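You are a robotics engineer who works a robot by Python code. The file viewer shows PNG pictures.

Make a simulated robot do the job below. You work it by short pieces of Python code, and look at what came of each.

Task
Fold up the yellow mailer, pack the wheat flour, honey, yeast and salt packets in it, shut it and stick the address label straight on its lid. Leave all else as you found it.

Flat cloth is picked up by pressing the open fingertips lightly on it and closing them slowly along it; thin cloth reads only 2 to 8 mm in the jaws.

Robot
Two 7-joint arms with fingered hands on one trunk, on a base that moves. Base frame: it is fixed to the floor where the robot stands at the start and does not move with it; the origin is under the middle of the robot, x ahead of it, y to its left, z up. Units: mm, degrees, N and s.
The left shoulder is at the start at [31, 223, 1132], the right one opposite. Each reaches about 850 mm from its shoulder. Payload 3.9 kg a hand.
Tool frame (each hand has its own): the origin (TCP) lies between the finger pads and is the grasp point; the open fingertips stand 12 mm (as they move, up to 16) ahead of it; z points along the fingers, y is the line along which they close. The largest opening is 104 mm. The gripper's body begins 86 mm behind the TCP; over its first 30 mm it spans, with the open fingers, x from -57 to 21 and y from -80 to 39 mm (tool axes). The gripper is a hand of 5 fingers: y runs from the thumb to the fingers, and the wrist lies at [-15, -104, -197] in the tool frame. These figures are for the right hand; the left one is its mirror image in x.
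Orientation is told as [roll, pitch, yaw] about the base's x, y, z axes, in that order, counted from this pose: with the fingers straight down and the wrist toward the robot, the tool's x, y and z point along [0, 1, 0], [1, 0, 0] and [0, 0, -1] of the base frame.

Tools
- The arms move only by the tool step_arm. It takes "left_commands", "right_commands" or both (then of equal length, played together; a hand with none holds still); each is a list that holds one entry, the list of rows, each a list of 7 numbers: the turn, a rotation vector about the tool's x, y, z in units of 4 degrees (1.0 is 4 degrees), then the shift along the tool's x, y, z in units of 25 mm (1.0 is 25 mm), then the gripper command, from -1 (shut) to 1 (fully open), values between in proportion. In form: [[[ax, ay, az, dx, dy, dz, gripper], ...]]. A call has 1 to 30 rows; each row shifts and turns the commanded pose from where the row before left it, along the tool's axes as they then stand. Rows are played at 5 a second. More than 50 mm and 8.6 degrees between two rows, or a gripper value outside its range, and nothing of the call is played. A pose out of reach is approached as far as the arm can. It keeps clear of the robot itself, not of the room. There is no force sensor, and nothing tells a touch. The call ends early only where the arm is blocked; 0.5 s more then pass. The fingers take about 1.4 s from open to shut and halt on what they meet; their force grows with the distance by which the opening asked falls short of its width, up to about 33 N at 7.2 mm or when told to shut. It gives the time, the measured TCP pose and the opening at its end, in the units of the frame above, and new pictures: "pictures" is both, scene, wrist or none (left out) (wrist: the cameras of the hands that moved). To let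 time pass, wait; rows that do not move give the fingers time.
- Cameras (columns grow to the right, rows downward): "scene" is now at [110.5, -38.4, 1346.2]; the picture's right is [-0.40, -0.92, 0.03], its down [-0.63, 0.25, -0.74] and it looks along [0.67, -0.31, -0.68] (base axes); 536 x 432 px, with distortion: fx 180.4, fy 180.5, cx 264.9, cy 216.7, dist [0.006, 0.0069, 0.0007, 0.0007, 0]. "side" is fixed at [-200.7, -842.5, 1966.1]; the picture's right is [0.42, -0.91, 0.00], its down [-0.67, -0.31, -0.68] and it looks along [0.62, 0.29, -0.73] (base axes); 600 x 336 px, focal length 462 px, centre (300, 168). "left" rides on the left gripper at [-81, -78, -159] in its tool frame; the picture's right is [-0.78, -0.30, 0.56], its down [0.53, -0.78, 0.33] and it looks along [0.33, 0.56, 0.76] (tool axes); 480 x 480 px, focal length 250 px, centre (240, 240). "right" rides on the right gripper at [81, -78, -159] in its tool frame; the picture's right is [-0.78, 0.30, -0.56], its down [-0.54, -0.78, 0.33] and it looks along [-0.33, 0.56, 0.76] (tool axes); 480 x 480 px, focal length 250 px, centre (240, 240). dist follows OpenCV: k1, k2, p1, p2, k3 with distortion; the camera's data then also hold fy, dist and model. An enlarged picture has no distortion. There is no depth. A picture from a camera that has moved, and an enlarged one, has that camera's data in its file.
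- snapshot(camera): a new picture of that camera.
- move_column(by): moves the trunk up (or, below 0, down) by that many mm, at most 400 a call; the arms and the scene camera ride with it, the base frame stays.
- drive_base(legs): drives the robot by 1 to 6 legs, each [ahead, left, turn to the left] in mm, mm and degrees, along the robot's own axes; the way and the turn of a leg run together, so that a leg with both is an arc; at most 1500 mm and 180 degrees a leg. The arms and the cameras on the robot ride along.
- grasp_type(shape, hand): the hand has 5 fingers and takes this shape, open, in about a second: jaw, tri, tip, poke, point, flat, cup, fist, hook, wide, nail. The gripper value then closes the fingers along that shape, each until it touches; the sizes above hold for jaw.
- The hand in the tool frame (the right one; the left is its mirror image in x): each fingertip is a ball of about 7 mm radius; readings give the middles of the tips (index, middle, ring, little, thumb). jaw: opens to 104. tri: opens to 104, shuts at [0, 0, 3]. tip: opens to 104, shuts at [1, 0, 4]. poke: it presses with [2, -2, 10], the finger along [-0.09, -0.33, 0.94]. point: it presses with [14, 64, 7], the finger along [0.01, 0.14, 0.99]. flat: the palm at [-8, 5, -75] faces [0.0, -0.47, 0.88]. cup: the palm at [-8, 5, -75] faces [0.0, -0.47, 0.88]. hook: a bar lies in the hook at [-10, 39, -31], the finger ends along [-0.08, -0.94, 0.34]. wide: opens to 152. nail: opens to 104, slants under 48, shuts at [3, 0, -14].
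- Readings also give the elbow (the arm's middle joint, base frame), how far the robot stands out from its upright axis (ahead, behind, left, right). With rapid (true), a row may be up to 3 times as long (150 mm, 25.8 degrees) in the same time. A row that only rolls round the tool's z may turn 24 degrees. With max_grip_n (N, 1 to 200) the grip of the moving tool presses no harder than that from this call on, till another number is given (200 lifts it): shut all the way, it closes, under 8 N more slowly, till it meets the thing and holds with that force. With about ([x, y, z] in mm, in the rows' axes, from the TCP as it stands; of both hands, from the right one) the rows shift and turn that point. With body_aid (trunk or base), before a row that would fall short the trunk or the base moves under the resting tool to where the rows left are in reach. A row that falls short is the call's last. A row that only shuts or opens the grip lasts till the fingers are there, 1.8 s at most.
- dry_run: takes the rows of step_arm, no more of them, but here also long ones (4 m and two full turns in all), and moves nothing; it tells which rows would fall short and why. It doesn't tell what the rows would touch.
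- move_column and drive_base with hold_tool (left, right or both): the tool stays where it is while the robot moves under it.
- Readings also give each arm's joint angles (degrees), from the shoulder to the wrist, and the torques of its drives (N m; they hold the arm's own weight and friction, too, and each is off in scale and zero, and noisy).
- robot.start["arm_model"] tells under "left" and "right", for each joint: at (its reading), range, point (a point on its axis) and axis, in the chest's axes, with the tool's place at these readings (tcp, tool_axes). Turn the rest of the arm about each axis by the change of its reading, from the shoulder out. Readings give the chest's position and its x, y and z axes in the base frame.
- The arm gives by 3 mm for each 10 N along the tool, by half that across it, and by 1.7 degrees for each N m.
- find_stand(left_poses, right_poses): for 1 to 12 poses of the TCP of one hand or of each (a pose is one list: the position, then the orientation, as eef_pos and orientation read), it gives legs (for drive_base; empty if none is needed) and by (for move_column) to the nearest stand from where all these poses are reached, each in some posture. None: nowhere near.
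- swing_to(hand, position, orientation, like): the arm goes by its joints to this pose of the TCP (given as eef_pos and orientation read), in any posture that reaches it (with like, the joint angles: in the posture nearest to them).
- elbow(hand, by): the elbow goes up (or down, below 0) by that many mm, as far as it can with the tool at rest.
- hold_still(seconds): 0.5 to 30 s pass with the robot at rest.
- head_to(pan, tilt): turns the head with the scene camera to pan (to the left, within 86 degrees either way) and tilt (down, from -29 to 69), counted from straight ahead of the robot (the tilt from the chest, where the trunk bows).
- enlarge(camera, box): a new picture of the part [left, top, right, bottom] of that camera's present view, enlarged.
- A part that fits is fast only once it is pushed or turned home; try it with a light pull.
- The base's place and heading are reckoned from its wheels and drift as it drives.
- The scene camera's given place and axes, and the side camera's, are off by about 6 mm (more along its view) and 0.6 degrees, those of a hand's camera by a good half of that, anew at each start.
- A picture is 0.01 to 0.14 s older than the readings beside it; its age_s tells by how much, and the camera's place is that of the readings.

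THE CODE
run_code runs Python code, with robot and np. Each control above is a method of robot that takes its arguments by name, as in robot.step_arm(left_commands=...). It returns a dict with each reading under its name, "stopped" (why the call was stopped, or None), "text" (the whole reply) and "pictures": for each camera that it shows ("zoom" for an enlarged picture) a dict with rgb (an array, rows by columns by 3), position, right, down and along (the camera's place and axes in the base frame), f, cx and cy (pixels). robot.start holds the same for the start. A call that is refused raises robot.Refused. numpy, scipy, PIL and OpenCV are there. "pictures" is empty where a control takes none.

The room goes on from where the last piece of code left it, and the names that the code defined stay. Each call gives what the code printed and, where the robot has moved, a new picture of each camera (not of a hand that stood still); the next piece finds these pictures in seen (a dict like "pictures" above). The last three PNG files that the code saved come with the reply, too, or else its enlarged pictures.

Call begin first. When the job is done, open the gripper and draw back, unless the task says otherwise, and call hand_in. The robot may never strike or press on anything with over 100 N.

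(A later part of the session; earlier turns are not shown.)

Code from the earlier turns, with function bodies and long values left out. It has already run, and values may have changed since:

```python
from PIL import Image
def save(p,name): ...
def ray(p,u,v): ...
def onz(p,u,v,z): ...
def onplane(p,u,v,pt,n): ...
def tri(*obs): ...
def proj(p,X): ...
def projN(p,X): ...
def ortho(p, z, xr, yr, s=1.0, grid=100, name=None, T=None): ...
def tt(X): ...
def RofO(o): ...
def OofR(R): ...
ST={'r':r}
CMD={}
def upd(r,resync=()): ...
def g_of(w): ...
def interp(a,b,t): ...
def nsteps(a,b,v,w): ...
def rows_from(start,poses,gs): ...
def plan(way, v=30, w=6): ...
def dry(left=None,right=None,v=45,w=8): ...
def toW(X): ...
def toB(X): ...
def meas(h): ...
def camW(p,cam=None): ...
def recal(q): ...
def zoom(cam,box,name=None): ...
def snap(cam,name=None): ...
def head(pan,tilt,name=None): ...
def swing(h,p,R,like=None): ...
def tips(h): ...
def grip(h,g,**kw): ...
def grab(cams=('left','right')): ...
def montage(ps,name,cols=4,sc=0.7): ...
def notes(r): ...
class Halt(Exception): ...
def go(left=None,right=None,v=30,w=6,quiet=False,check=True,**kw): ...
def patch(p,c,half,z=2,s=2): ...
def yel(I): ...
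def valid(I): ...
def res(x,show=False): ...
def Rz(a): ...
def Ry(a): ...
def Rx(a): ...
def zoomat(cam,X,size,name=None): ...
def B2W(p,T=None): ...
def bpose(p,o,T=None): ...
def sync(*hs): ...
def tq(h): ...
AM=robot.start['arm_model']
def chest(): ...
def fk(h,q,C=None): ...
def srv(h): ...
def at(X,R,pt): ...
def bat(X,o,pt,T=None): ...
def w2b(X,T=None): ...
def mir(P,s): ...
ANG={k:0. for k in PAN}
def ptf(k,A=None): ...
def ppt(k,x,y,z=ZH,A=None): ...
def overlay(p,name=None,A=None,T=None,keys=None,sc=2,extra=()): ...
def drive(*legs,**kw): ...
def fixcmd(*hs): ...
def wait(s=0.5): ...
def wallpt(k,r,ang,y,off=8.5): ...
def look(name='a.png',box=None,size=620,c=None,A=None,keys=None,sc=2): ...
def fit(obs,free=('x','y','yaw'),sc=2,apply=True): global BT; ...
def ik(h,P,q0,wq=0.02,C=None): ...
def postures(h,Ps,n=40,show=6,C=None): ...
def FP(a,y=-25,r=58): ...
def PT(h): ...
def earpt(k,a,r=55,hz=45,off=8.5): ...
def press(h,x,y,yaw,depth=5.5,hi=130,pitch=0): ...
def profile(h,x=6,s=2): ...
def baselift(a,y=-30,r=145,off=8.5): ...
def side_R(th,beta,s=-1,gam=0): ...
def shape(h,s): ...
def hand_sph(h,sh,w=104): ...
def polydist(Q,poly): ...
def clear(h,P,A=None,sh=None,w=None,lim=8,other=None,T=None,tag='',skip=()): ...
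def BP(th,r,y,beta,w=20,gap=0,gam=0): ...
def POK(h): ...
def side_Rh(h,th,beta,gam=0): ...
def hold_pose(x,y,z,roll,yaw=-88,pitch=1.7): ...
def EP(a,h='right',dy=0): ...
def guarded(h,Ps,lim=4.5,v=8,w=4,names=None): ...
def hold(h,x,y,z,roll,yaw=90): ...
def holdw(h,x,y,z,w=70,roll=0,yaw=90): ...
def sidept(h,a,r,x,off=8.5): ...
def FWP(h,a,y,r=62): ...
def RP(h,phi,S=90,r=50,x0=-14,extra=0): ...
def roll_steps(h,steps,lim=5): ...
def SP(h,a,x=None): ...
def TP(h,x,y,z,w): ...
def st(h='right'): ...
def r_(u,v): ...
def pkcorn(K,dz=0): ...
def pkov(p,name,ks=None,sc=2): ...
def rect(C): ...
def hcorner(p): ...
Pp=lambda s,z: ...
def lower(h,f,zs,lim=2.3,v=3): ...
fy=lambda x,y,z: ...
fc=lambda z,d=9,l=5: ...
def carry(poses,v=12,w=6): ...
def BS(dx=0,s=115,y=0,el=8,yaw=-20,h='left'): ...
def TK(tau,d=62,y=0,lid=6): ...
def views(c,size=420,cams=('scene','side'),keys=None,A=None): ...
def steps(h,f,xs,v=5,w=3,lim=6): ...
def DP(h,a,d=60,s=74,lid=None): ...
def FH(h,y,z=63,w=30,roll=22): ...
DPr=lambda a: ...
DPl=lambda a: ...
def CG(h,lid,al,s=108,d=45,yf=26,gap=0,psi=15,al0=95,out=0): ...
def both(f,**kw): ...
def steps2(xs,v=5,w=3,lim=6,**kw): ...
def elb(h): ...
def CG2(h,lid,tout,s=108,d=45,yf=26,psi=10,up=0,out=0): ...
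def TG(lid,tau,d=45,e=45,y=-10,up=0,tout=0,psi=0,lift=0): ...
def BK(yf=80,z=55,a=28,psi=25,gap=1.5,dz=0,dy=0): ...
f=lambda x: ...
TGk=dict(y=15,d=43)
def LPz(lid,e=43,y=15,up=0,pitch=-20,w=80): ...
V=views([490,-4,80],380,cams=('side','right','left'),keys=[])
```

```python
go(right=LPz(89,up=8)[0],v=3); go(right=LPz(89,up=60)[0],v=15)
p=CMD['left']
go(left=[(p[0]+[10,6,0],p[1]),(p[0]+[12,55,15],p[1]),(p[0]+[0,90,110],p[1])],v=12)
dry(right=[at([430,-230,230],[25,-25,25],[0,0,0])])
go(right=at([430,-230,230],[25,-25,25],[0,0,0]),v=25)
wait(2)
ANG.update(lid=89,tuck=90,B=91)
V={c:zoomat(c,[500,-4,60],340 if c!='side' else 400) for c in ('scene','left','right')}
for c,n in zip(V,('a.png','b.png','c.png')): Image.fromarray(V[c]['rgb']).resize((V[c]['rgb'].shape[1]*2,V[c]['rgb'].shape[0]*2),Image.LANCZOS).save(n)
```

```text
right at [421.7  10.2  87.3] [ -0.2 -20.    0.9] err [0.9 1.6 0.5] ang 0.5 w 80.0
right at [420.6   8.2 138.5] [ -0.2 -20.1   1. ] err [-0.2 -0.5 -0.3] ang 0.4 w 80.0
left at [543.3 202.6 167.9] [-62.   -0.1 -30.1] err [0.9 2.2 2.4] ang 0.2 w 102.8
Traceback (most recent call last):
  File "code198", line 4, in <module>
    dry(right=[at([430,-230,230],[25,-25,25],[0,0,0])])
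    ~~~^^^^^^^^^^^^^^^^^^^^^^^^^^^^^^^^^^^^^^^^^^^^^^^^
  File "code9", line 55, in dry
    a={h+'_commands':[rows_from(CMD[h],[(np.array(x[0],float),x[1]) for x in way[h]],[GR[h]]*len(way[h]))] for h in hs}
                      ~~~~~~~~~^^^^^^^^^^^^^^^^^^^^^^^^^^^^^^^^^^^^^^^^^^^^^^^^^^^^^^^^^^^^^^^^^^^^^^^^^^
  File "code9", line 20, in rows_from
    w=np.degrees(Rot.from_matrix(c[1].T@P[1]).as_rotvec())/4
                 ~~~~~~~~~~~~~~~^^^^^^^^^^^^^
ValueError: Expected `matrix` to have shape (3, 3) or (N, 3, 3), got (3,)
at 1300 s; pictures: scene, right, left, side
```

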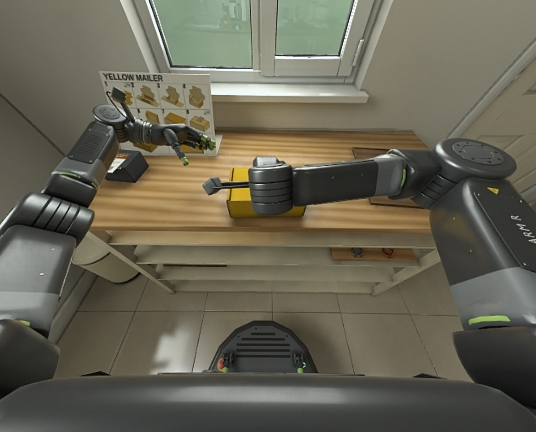

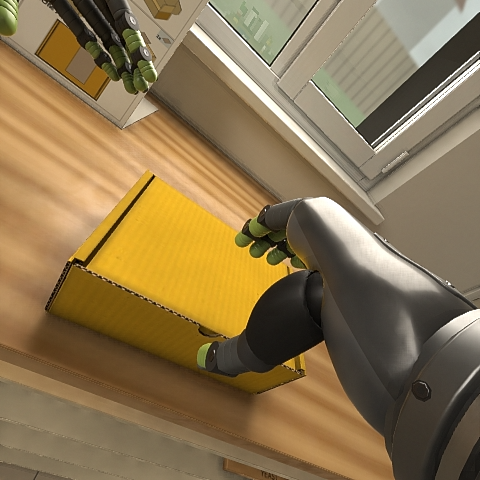

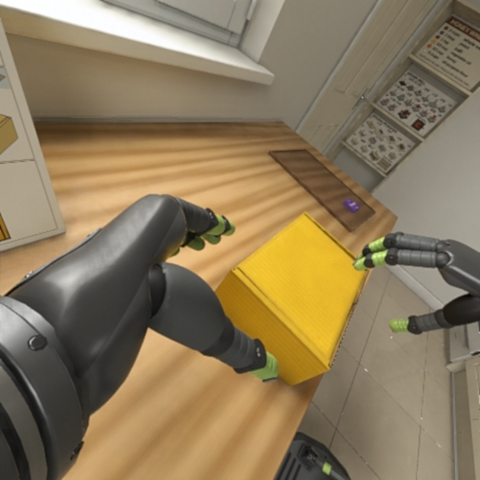

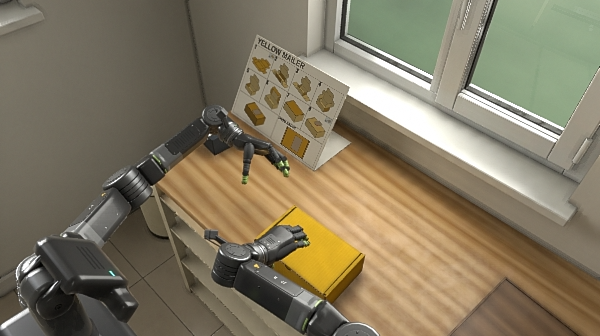

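```python
PR=(np.array([430,-230,200.]),RofO([25,-25,25]))
dry(right=[PR]); go(right=PR,v=25)
go(left=(np.array([440,190,190.]),RofO([-30,-25,-20])),v=25)
wait(2)
ANG.update(lid=89,tuck=90,B=91)
def sv(p,n,k=2): Image.fromarray(p['rgb']).resize((p['rgb'].shape[1]*k,p['rgb'].shape[0]*k),Image.LANCZOS).save(n)
V={'scene':zoomat('scene',[500,-4,60],320),'right':zoomat('right',[500,-4,60],340)}
sv(V['scene'],'a.png'); sv(V['right'],'b.png')
pc=zoomat('side',[800,330,90],260); sv(pc,'c.png')
```

```text
every row is in reach
right fingertips at the last pose, as now bent (base frame): [[333.0, -774.0, 1069.0], [337.0, -789.0, 1062.0], [341.0, -806.0, 1060.0], [340.0, -826.0, 1066.0], [248.0, -788.0, 1027.0]]
right at [ 429.3 -230.7  200.2] [ 25.1 -25.   24.9] err [-0.7 -0.7  0.2] ang 0.1 w 80.0
left at [439.7 190.2 191. ] [-30.  -25.2 -20. ] err [-0.3  0.2  1. ] ang 0.2 w 102.8
at 1306 s; pictures: scene, right, left, side, a.png, b.png, c.png
```

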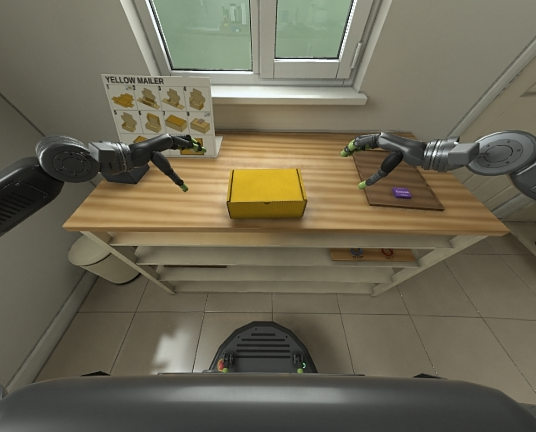

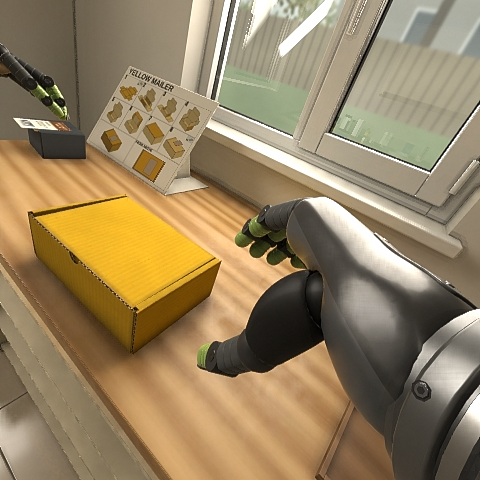

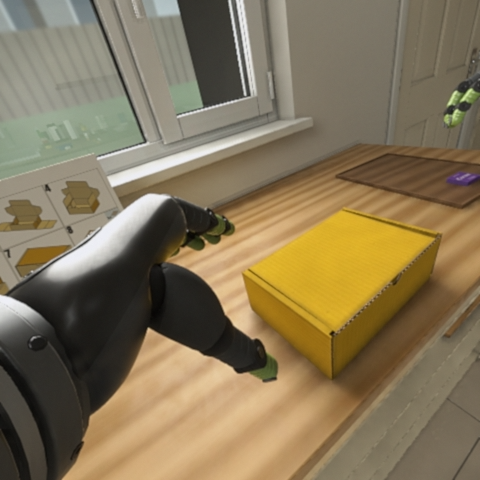

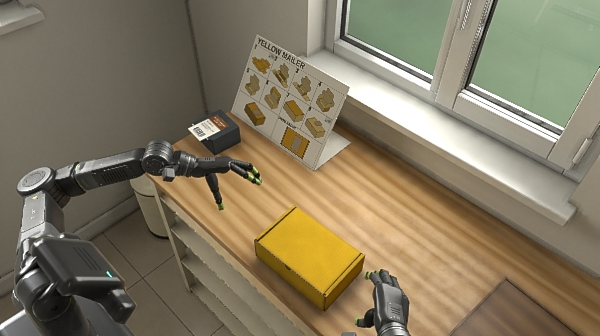

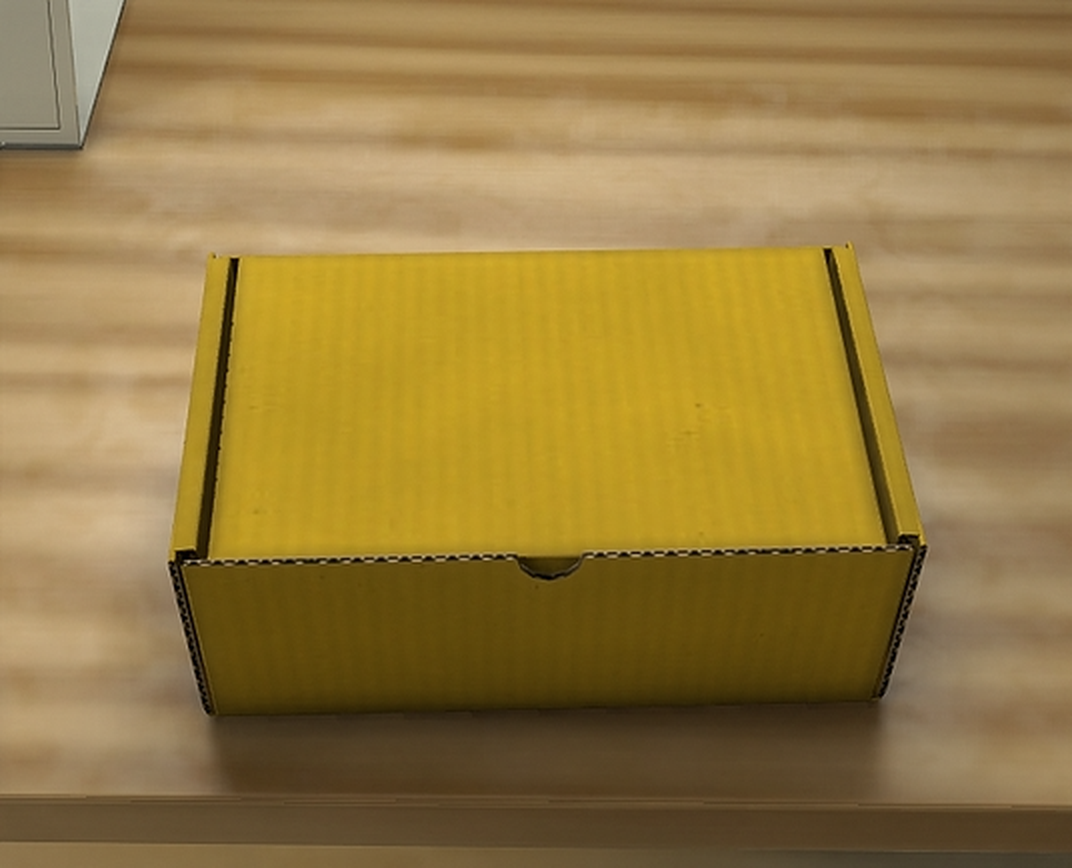

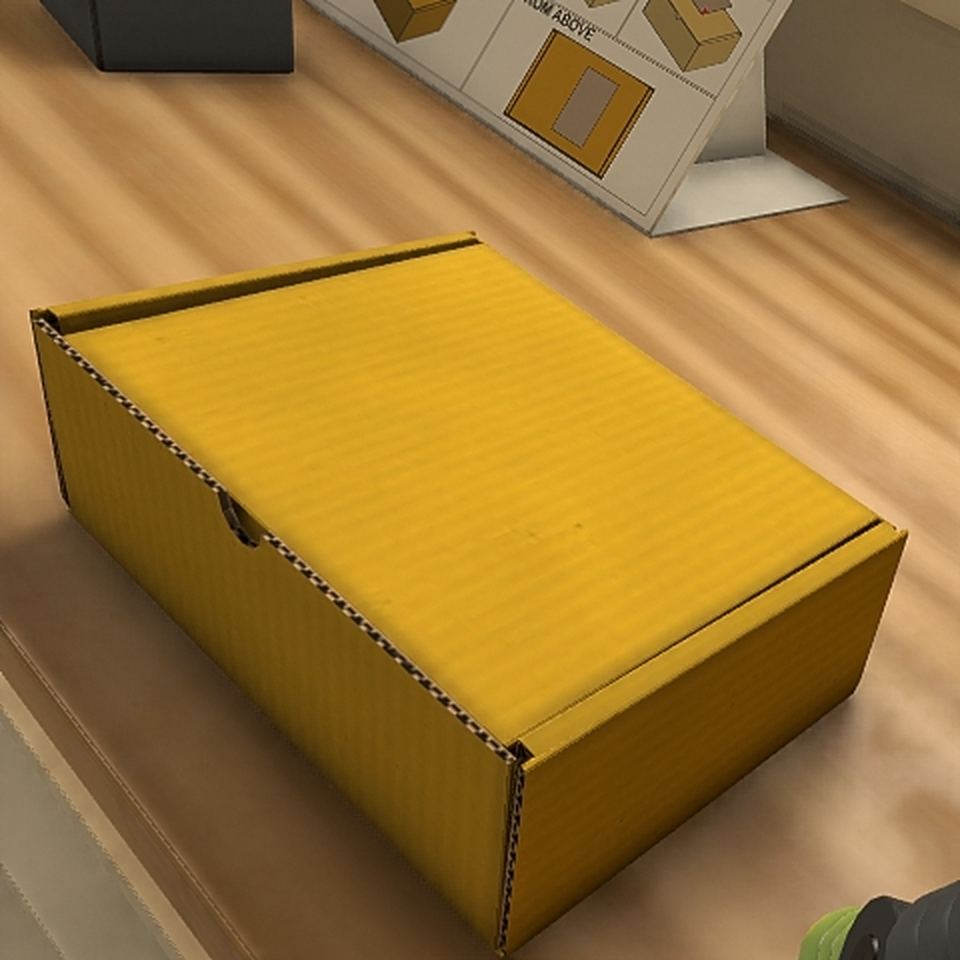

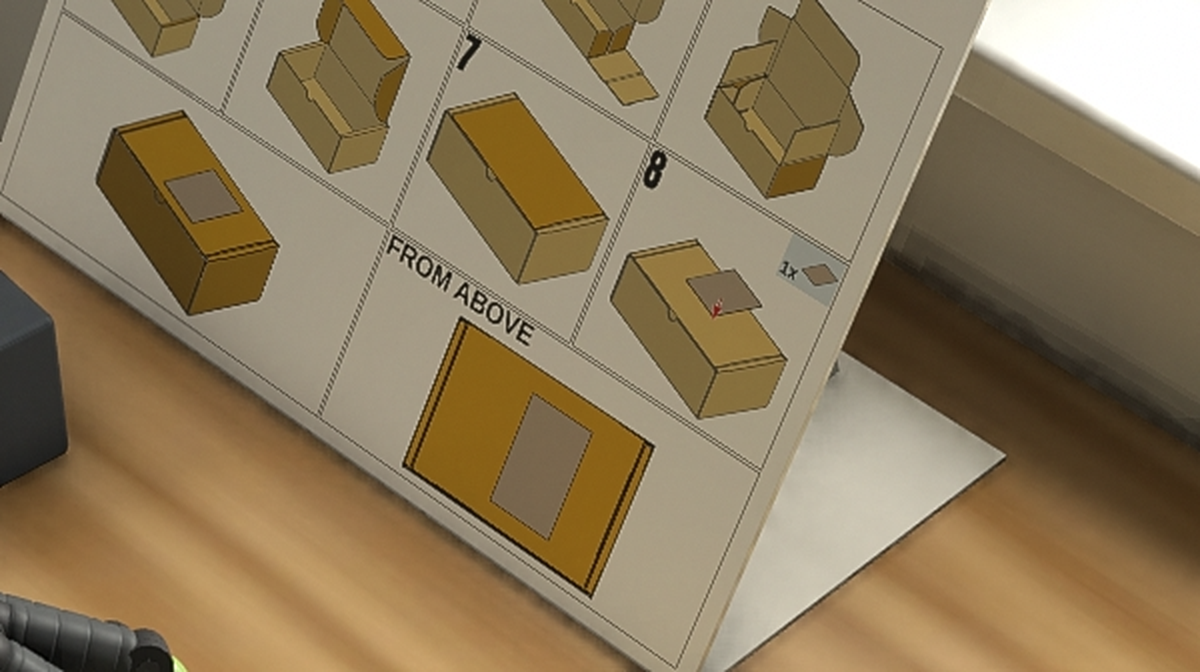

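```python
import cv2
H=cv2.getPerspectiveTransform(np.float32([[461,317],[654,446],[592,597],[403,465]]),np.float32([[82,123.5],[82,-123.5],[-82,-123.5],[-82,123.5]]))
Lc=cv2.perspectiveTransform(np.float32([[[536,393],[591,431],[548,541],[491,501]]]),H)[0]; print(Lc,Lc.mean(0))
p=zoomat('side',[620,570,70],200); sv(p,'a.png')
p=zoomat('right',[620,570,70],220); sv(p,'b.png')
```

```text
[[ 59.8  15.2]
 [ 58.9 -55.4]
 [-60.3 -57. ]
 [-59.9  17.1]] [ -0.4 -20. ]
at 1306 s; pictures: a.png, b.png
```

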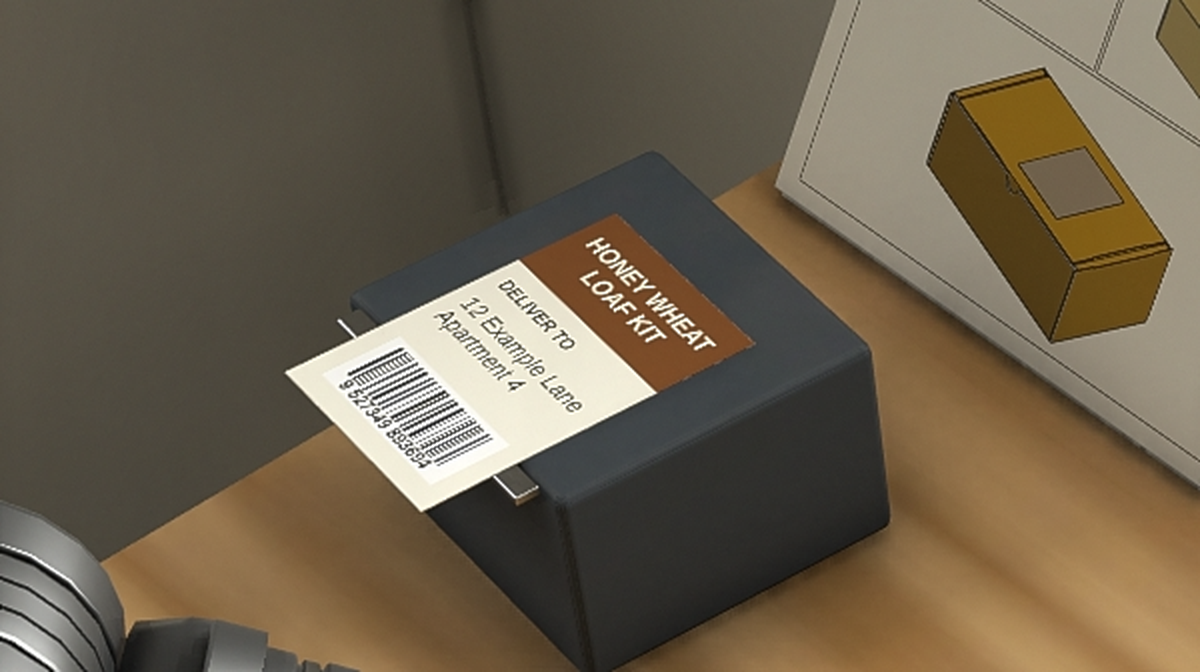

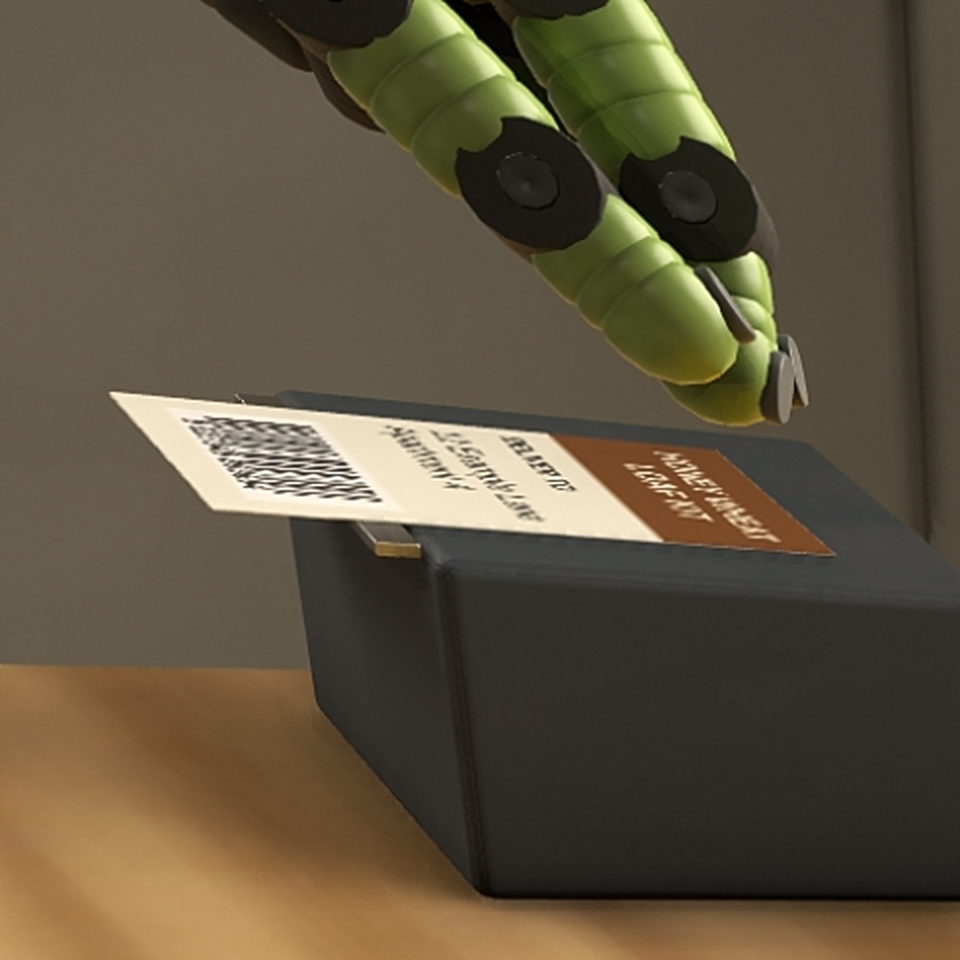

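```python
RU=np.array([[0,0,1.],[-1,0,0],[0,-1,0]])  # columns x,y,z of tool: palm up
print(RU[:,0],RU[:,1],RU[:,2],np.linalg.det(RU))
def PU(p,yaw=0,tilt=0): return (np.array(p,float),Rz(yaw)@Ry(tilt)@RU)
way=[PU([500,590,110],-6),PU([573,580,72.5],-6),PU([580,580,150],-6,20),PU([500,300,200],0,20),PU([455,-24,125],1,20),PU([400,-24,135],1,20)]
print(OofR(way[1][1]),ST['r']['left_joint angles'],AM['left']['range'])
Q=postures('left',way,n=40,show=8)
for q in Q[:1]: print(q.round())
clear('left',way[1]+(g_of(26),),lim=25)
```

```text
[ 0. -1.  0.] [ 0.  0. -1.] [1. 0. 0.] 1.0
solution.py:74: UserWarning: Gimbal lock detected. Setting third angle to zero since it is not possible to uniquely determine all angles.
[-174.   90.    0.] [58.6, 68.8, -46.0, 114.5, 91.3, -36.6, 20.7] [[-66.0, 170.0], [-23.0, 147.0], [-147.0, 147.0], [2.0, 144.0], [-164.0, 164.0], [-115.0, 115.0], [-172.0, 172.0]]
mg 29 [  93.   87. -102.   82.  -69.   26.  -24.] [ 116.    6. -108.  112. -107.   77.  110.] elbow [ 10. 553. 282.]
mg 8 [ 56.  86. -62.  82. -73.  28. -22.] [  86.    8.  -80.  112. -128.  107.   95.] elbow [  8. 553. 270.]
mg 1 [  21.   48.   22.   82. -118.   70.  -27.] [  77.    6.  -72.  112. -136.  114.   88.] elbow [ 53. 476.  90.]
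mg 0 [ 12.  72.   1.  82. -94.  45. -19.] [  76.    6.  -71.  112. -137.  115.   88.] elbow [  6. 538. 189.]
mg 0 [  37.   28.   42.   82. -143.   89.  -44.] [  77.    6.  -72.  112. -136.  114.   88.] elbow [139. 393.  59.]
mg 0 [ 31.  85. -34.  82. -77.  31. -21.] [  75.    5.  -71.  112. -138.  115.   87.] elbow [  5. 552. 257.]
mg 0 [ 133.   85. -147.   82.  -61.   22.  -28.] [ 133.   -2. -123.  112.  -96.   58.  115.] elbow [ 15. 552. 301.]
[[  93.   87. -102.   82.  -69.   26.  -24.]
 [  87.   72. -102.   66.  -56.   22.  -34.]
 [ 108.   63. -110.   54.  -70.   57.  -19.]
 [ 126.   59. -115.  111. -101.   66.   55.]
 [ 113.    6. -110.  102. -108.   73.  102.]
 [ 116.    6. -108.  112. -107.   77.  110.]]
 {'mid/table': 17.1}
at 1306 s; pictures: none, as the robot has not moved
```

```python
go(left=(np.array([380,330,290.]),RofO([-30,-25,-10])),v=30)
P0=PU([430,500,280],-6)
q,e=ik('left',P0,Q[0][0]); print(q.round(),e)
swing('left',P0[0],P0[1],list(q))
print(ST['r']['left_joint angles'],meas('left'),elb('left'))
dry(left=way)
```

```text
left at [379.2 329.7 293.2] [-30.  -25.3  -9.9] err [-0.8 -0.3  3.2] ang 0.3 w 102.8
[110.  97. -86. 110. -93.  57.   9.] 0.024219858356510096
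code202:4: UserWarning: Gimbal lock detected. Setting third angle to zero since it is not possible to uniquely determine all angles.
  swing('left',P0[0],P0[1],list(q))
left swung [430.6 499.7 278.6] [-28.4  89.8 145.5] None [88.1, 97.8, -64.2, 109.7, -89.6, 55.5, 8.6]
[88.1, 97.8, -64.2, 109.7, -89.6, 55.5, 8.6] (array([430.6, 499.7, 278.6]), array([[-0.1, -0. ,  1. ],
       [-1. ,  0. , -0.1],
       [-0. , -1. , -0. ]])) [-53.6 552.2 287. ]
every row is in reach
left fingertips at the last pose, as now bent (base frame): [[317.0, -570.0, 930.0], [312.0, -587.0, 928.0], [303.0, -601.0, 929.0], [282.0, -610.0, 939.0], [352.0, -589.0, 1041.0]]
at 1314 s; pictures: scene, left, side
```

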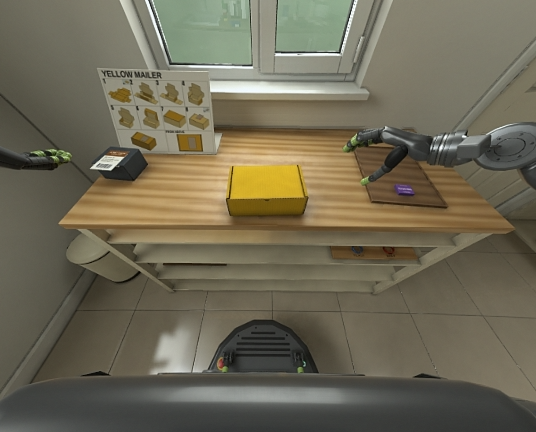

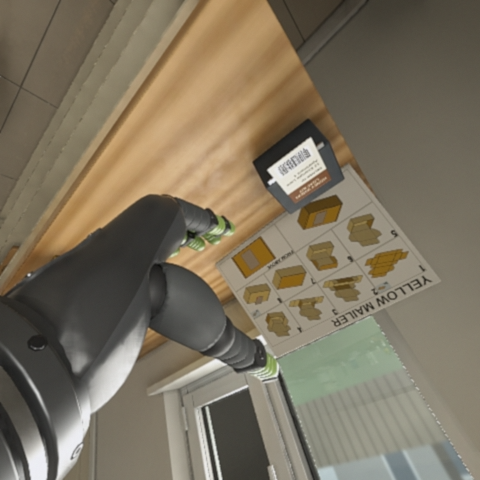

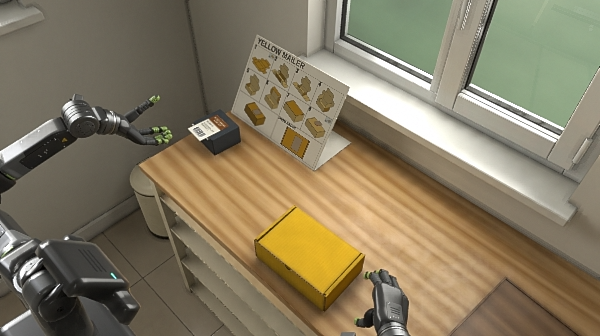

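```python
L1=zoomat('left',[620,572,72],190); sv(L1,'a.png')
go(left=PU([510,585,110],-6)+(g_of(30),),v=25)
L2=zoomat('left',[620,572,72],170); sv(L2,'b.png')
head(35,35)
L3=zoomat('scene',[620,572,72],220); sv(L3,'c.png')
print(elb('left'),ST['r']['left_joint angles'])
```

```text
left at [512.  583.2 107.9] [  63.2   89.9 -122.9] err [ 2.  -1.8 -2.1] ang 0.1 w 31.4
[ 17.3 548.7 265.6] [72.5, 85.7, -77.6, 82.2, -74.4, 28.7, -19.7]
at 1318 s; pictures: scene, left, side, a.png, b.png, c.png
```

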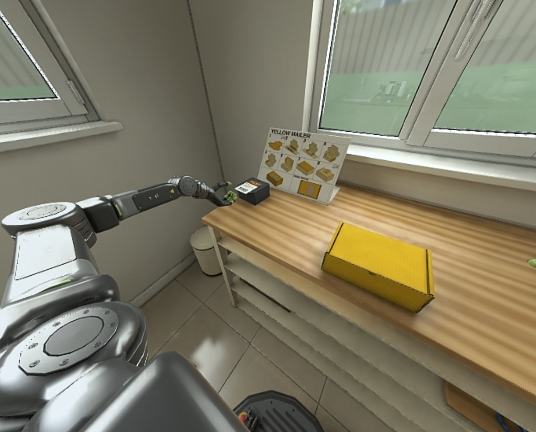

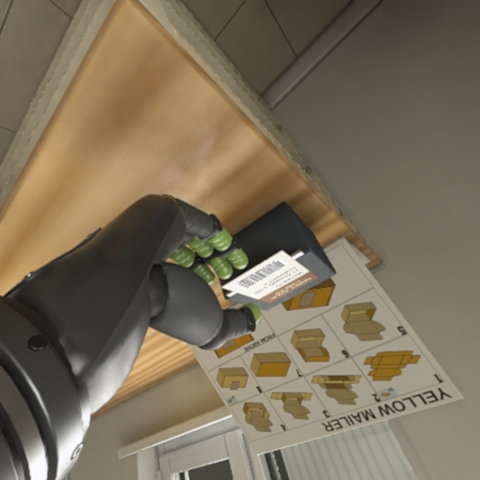

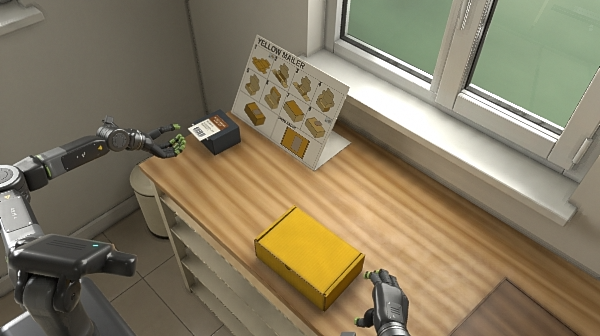

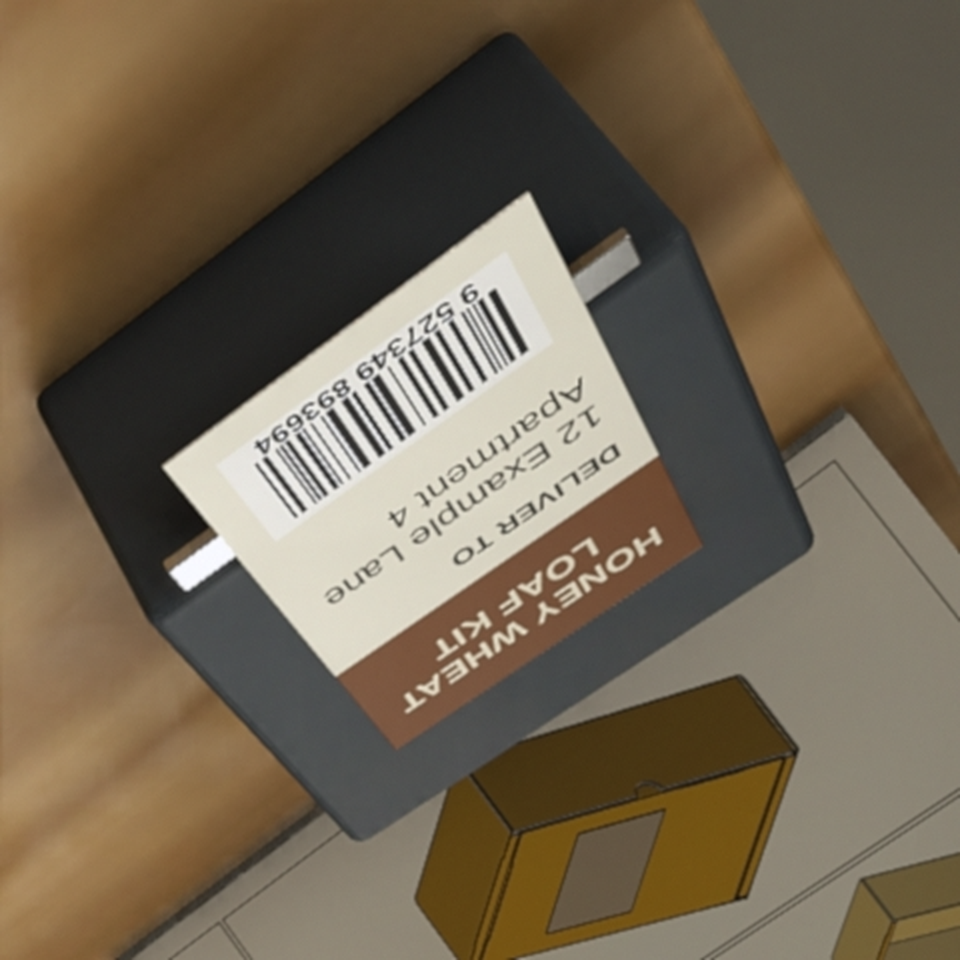

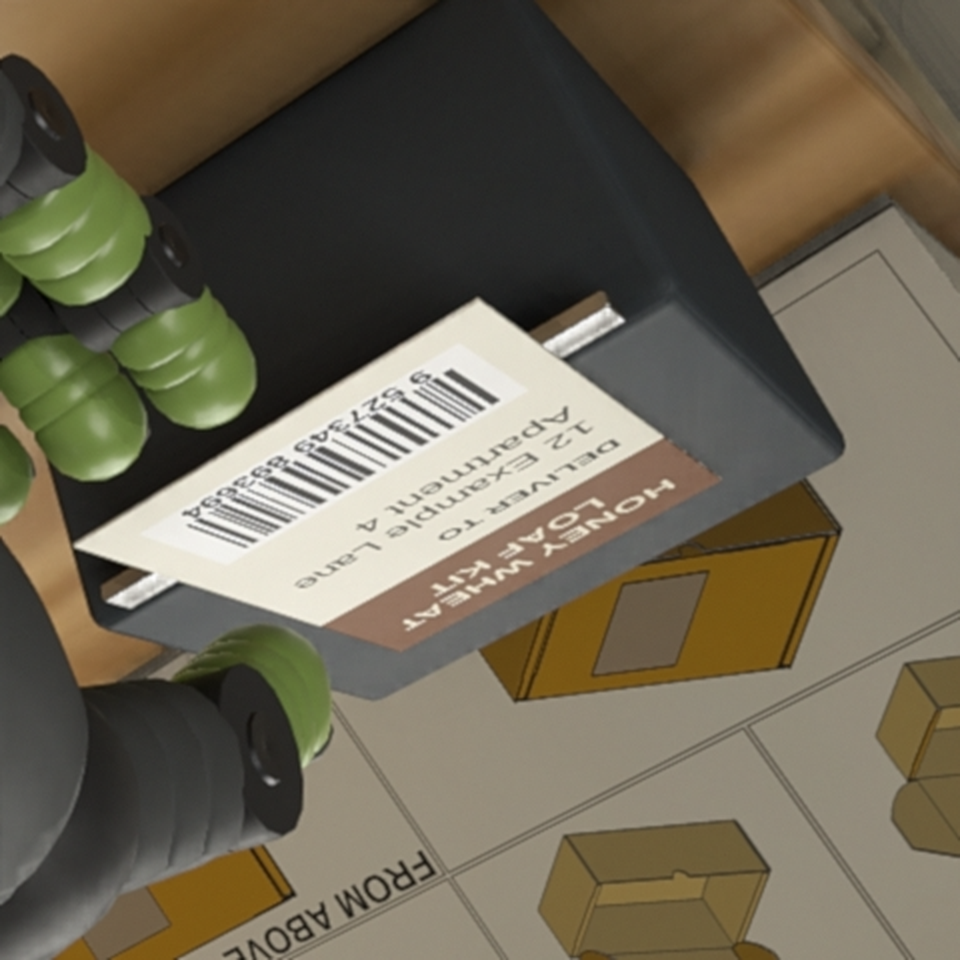

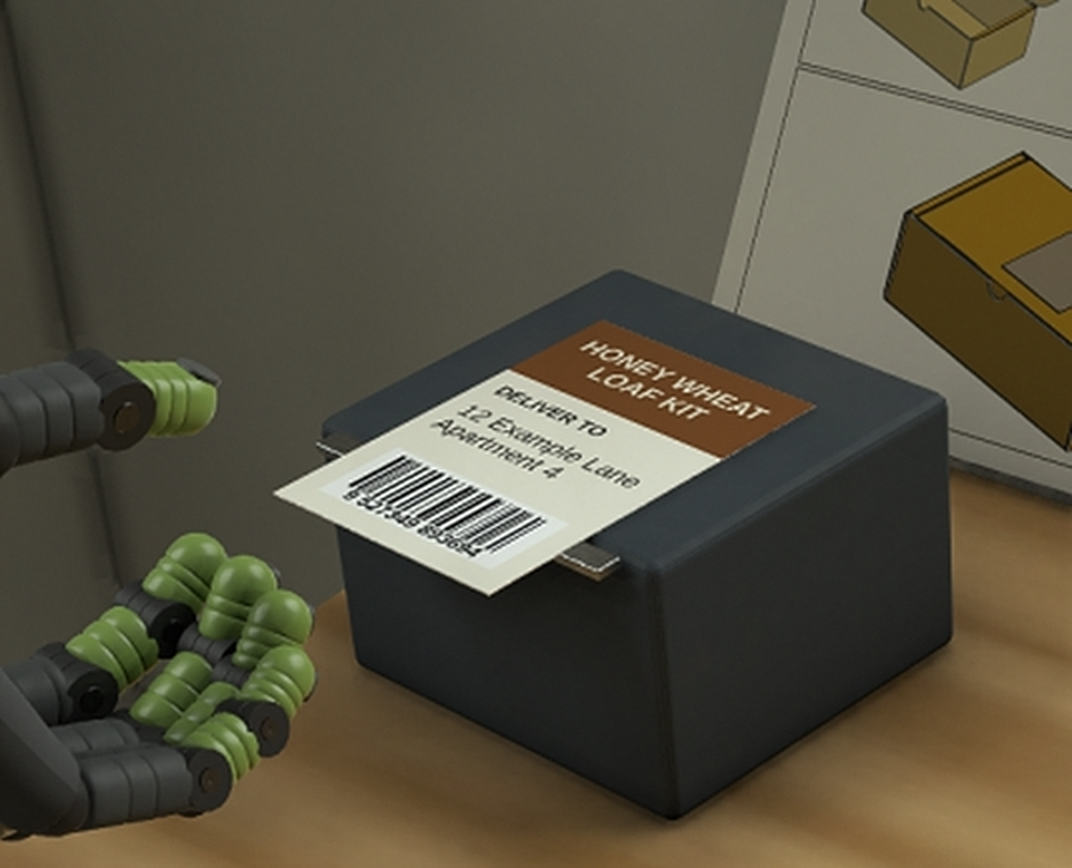

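```python
pts={'NL':[(528,192),(477,297),(273,493)],'NR':[(163,466),(75,547),(492,595)],'FR':[(398,748),(403,651),(818,405)],'FL':[(703,545),(722,477),(604,319)],'barR':[(169,570),(105,597),(598,573)],'barL':[(627,236),(607,305),(316,443)]}
LC={}
for k,v in pts.items():
    o=[(p,*r_(*uv)) for p,uv in zip((L1,L2,L3),v)]
    LC[k]=tri(*o)[0]; print(k,tri(*o),'hand only',tri(*o[:2]))
print('len',np.linalg.norm(LC['FL']-LC['NL']),np.linalg.norm(LC['FR']-LC['NR']),'wid',np.linalg.norm(LC['NL']-LC['NR']),np.linalg.norm(LC['FL']-LC['FR']))
ax=(LC['FL']+LC['FR']-LC['NL']-LC['NR'])/2; print('yaw',np.degrees(np.arctan2(ax[1],ax[0])),'slope',np.degrees(ax[2]/np.linalg.norm(ax)))
Nm=(LC['NL']+LC['NR'])/2; print(Nm,'bar at',((LC['barL']+LC['barR'])/2-Nm)@ax/np.linalg.norm(ax))
print(onz(L1,*r_(38,402),0),onz(L1,*r_(510,33),0),onz(L3,*r_(677,820),0),onz(L3,*r_(358,667),0))
# thumb tip check in the scene picture
print(tips('left'), [ (proj(L3,t)+.5)*2 for t in tips('left')], [ (proj(L2,t)+.5)*2 for t in tips('left')])
```

```text
NL (array([562. , 608.7,  75.4]), [0.7, 1.9, 1.3]) hand only (array([563.1, 608.3,  73.8]), [1.2, 1.2])
NR (array([554.3, 533.3,  75. ]), [0.4, 1.3, 1.0]) hand only (array([554.2, 533.2,  74.3]), [0.8, 0.8])
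FR (array([667.8, 520.6,  74.8]), [0.7, 1.8, 1.2]) hand only (array([668.7, 520.1,  73.6]), [1.2, 1.2])
FL (array([676.5, 595.7,  74.8]), [0.8, 2.2, 1.4]) hand only (array([678.8, 595.1,  72.7]), [1.4, 1.4])
barR (array([576.6, 519.2,  73.8]), [0.8, 1.7, 1.0]) hand only (array([577.9, 518.3,  72.2]), [1.1, 1.1])
barL (array([587.3, 617.4,  74.7]), [0.7, 1.7, 1.1]) hand only (array([588.5, 617.1,  73.2]), [1.1, 1.1])
len 115.2137143943897 114.19332413139736 wid 75.78291962955292 75.54297928709869
yaw -6.429836123745431 slope -0.1950125437275216
[558.1 571.   75.2] bar at 23.951252782765334
[588.  508.8   0. ] [601.3 626.1   0. ] [588.3 511.3   0. ] [599.5 626.7   0. ]
[[515.9 590.   85.6]
 [514.6 573.2  84.6]
 [509.  557.2  84.1]
 [495.1 543.8  82.7]
 [513.9 583.5 130.8]] [array([191.5, 567.1]), array([241.5, 593.5]), array([277.3, 625.9]), array([280.6, 676.8]), array([174.7, 403.3])] [array([209.8, 362.6]), array([105. , 423.7]), array([-12. , 476.2]), array([-165.5,  501. ]), array([278. , 733.9])]
at 1318 s; pictures: none, as the robot has not moved
```

```python
import warnings; warnings.filterwarnings('ignore')
yl=-6.4; u=Rz(yl)@[1,0,0]
def LG(d,dz=0,tilt=0): return PU(np.array([558.2,571,75.3+dz])+d*u,yl,tilt)
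go(left=LG(-30)+(g_of(22),),v=12)
go(left=LG(0),v=6)
print(tips('left'))
a=zoomat('scene',[565,571,72],130); sv(a,'a.png')
b=zoomat('left',[565,571,72],130); sv(b,'b.png')
c=zoomat('right',[565,571,72],130); sv(c,'c.png')
```

```text
left at [528.7 574.2  74.6] [  41.5   89.9 -145.1] err [ 0.4 -0.1 -0.7] ang 0.2 w 24.1
left at [559.7 569.2  75.6] [  49.3   89.9 -137.3] err [ 1.5 -1.8  0.3] ang 0.2 w 24.1
[[564.2 574.1  57.8]
 [561.6 557.7  56.9]
 [556.6 542.5  56.5]
 [543.  528.9  54.4]
 [563.1 569.4  94.3]]
at 1322 s; pictures: scene, left, side, a.png, b.png, c.png
```

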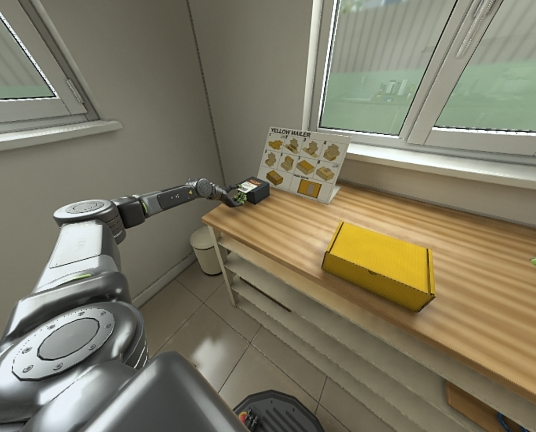

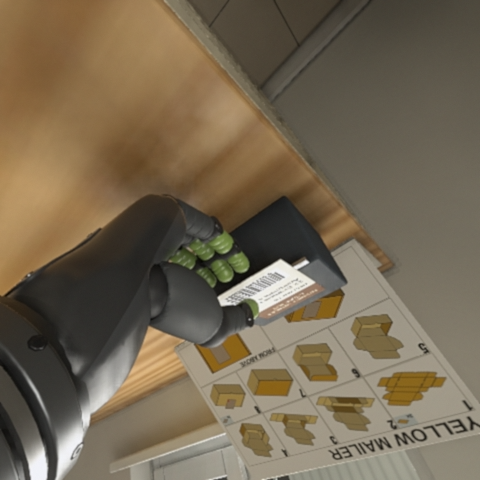

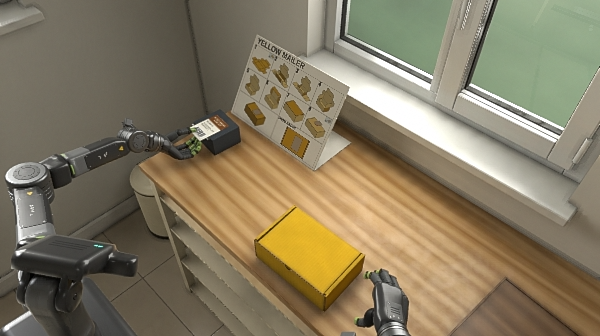

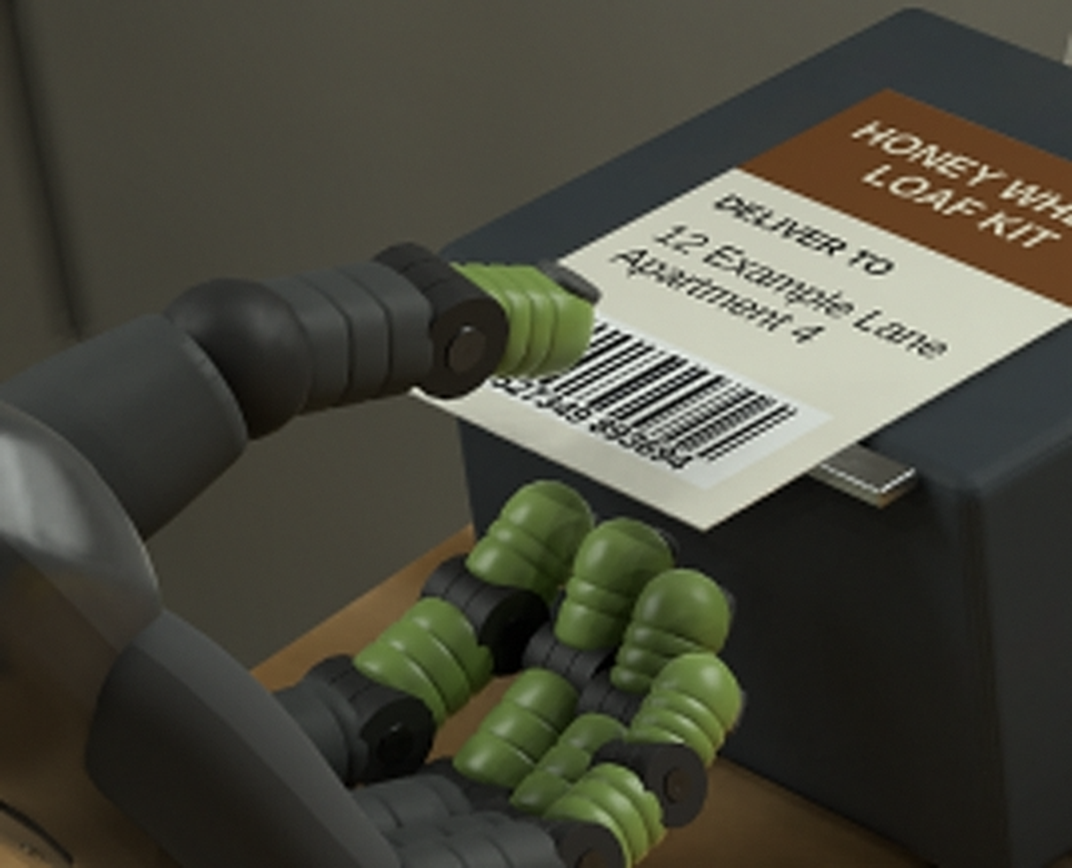

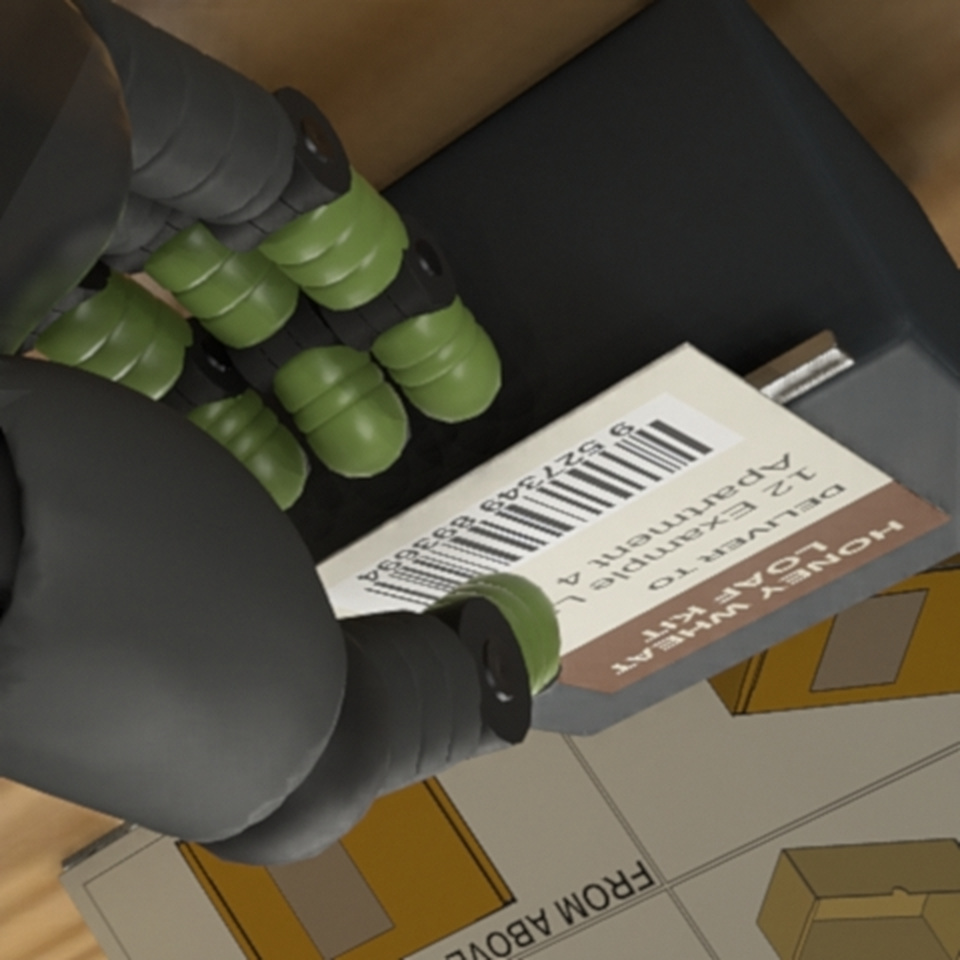

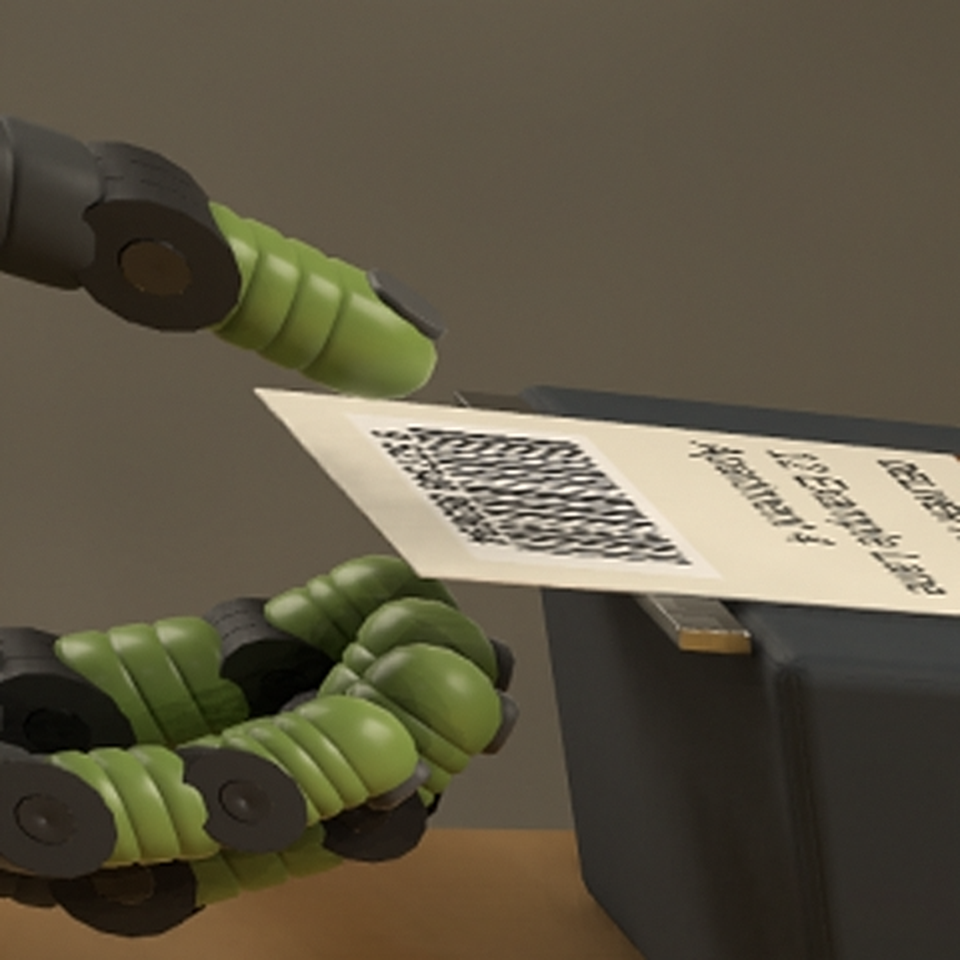

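```python
go(left=LG(7),v=3)
go(left=LG(7)+(g_of(10),),v=3)
grip('left',-1,max_grip_n=20)
print(tips('left'),meas('left')[0]-CMD['left'][0],tq('left'))
a=zoomat('scene',[590,571,72],170); sv(a,'a.png')
b=zoomat('left',[590,571,72],170); sv(b,'b.png')
c=zoomat('right',[590,571,72],170); sv(c,'c.png')
```

```text
left at [566.6 570.4  75.4] [  41.9   89.8 -144.6] err [1.5 0.1 0.1] ang 0.2 w 24.1
left at [565.9 568.6  76.9] [-173.6   90.     0. ] err [ 0.8 -1.6  1.6] ang 0.0 w 8.4
left w 6.2 [[-5.6, 6.1, 2.6], [10.9, 6.8, 2.6], [28.5, 7.2, 0.5], [43.3, 8.3, -12.7], [-1.4, -4.2, -0.7]] 
[[569.7 574.   70.6]
 [567.8 557.6  69.9]
 [563.7 540.3  69.5]
 [548.9 527.1  68.4]
 [565.9 570.2  80.9]] [ 1.3 -1.5  1.4] [11.   2.1  3.   2.   0.  -0.1  0.2]
at 1325 s; pictures: scene, left, side, a.png, b.png, c.png
```

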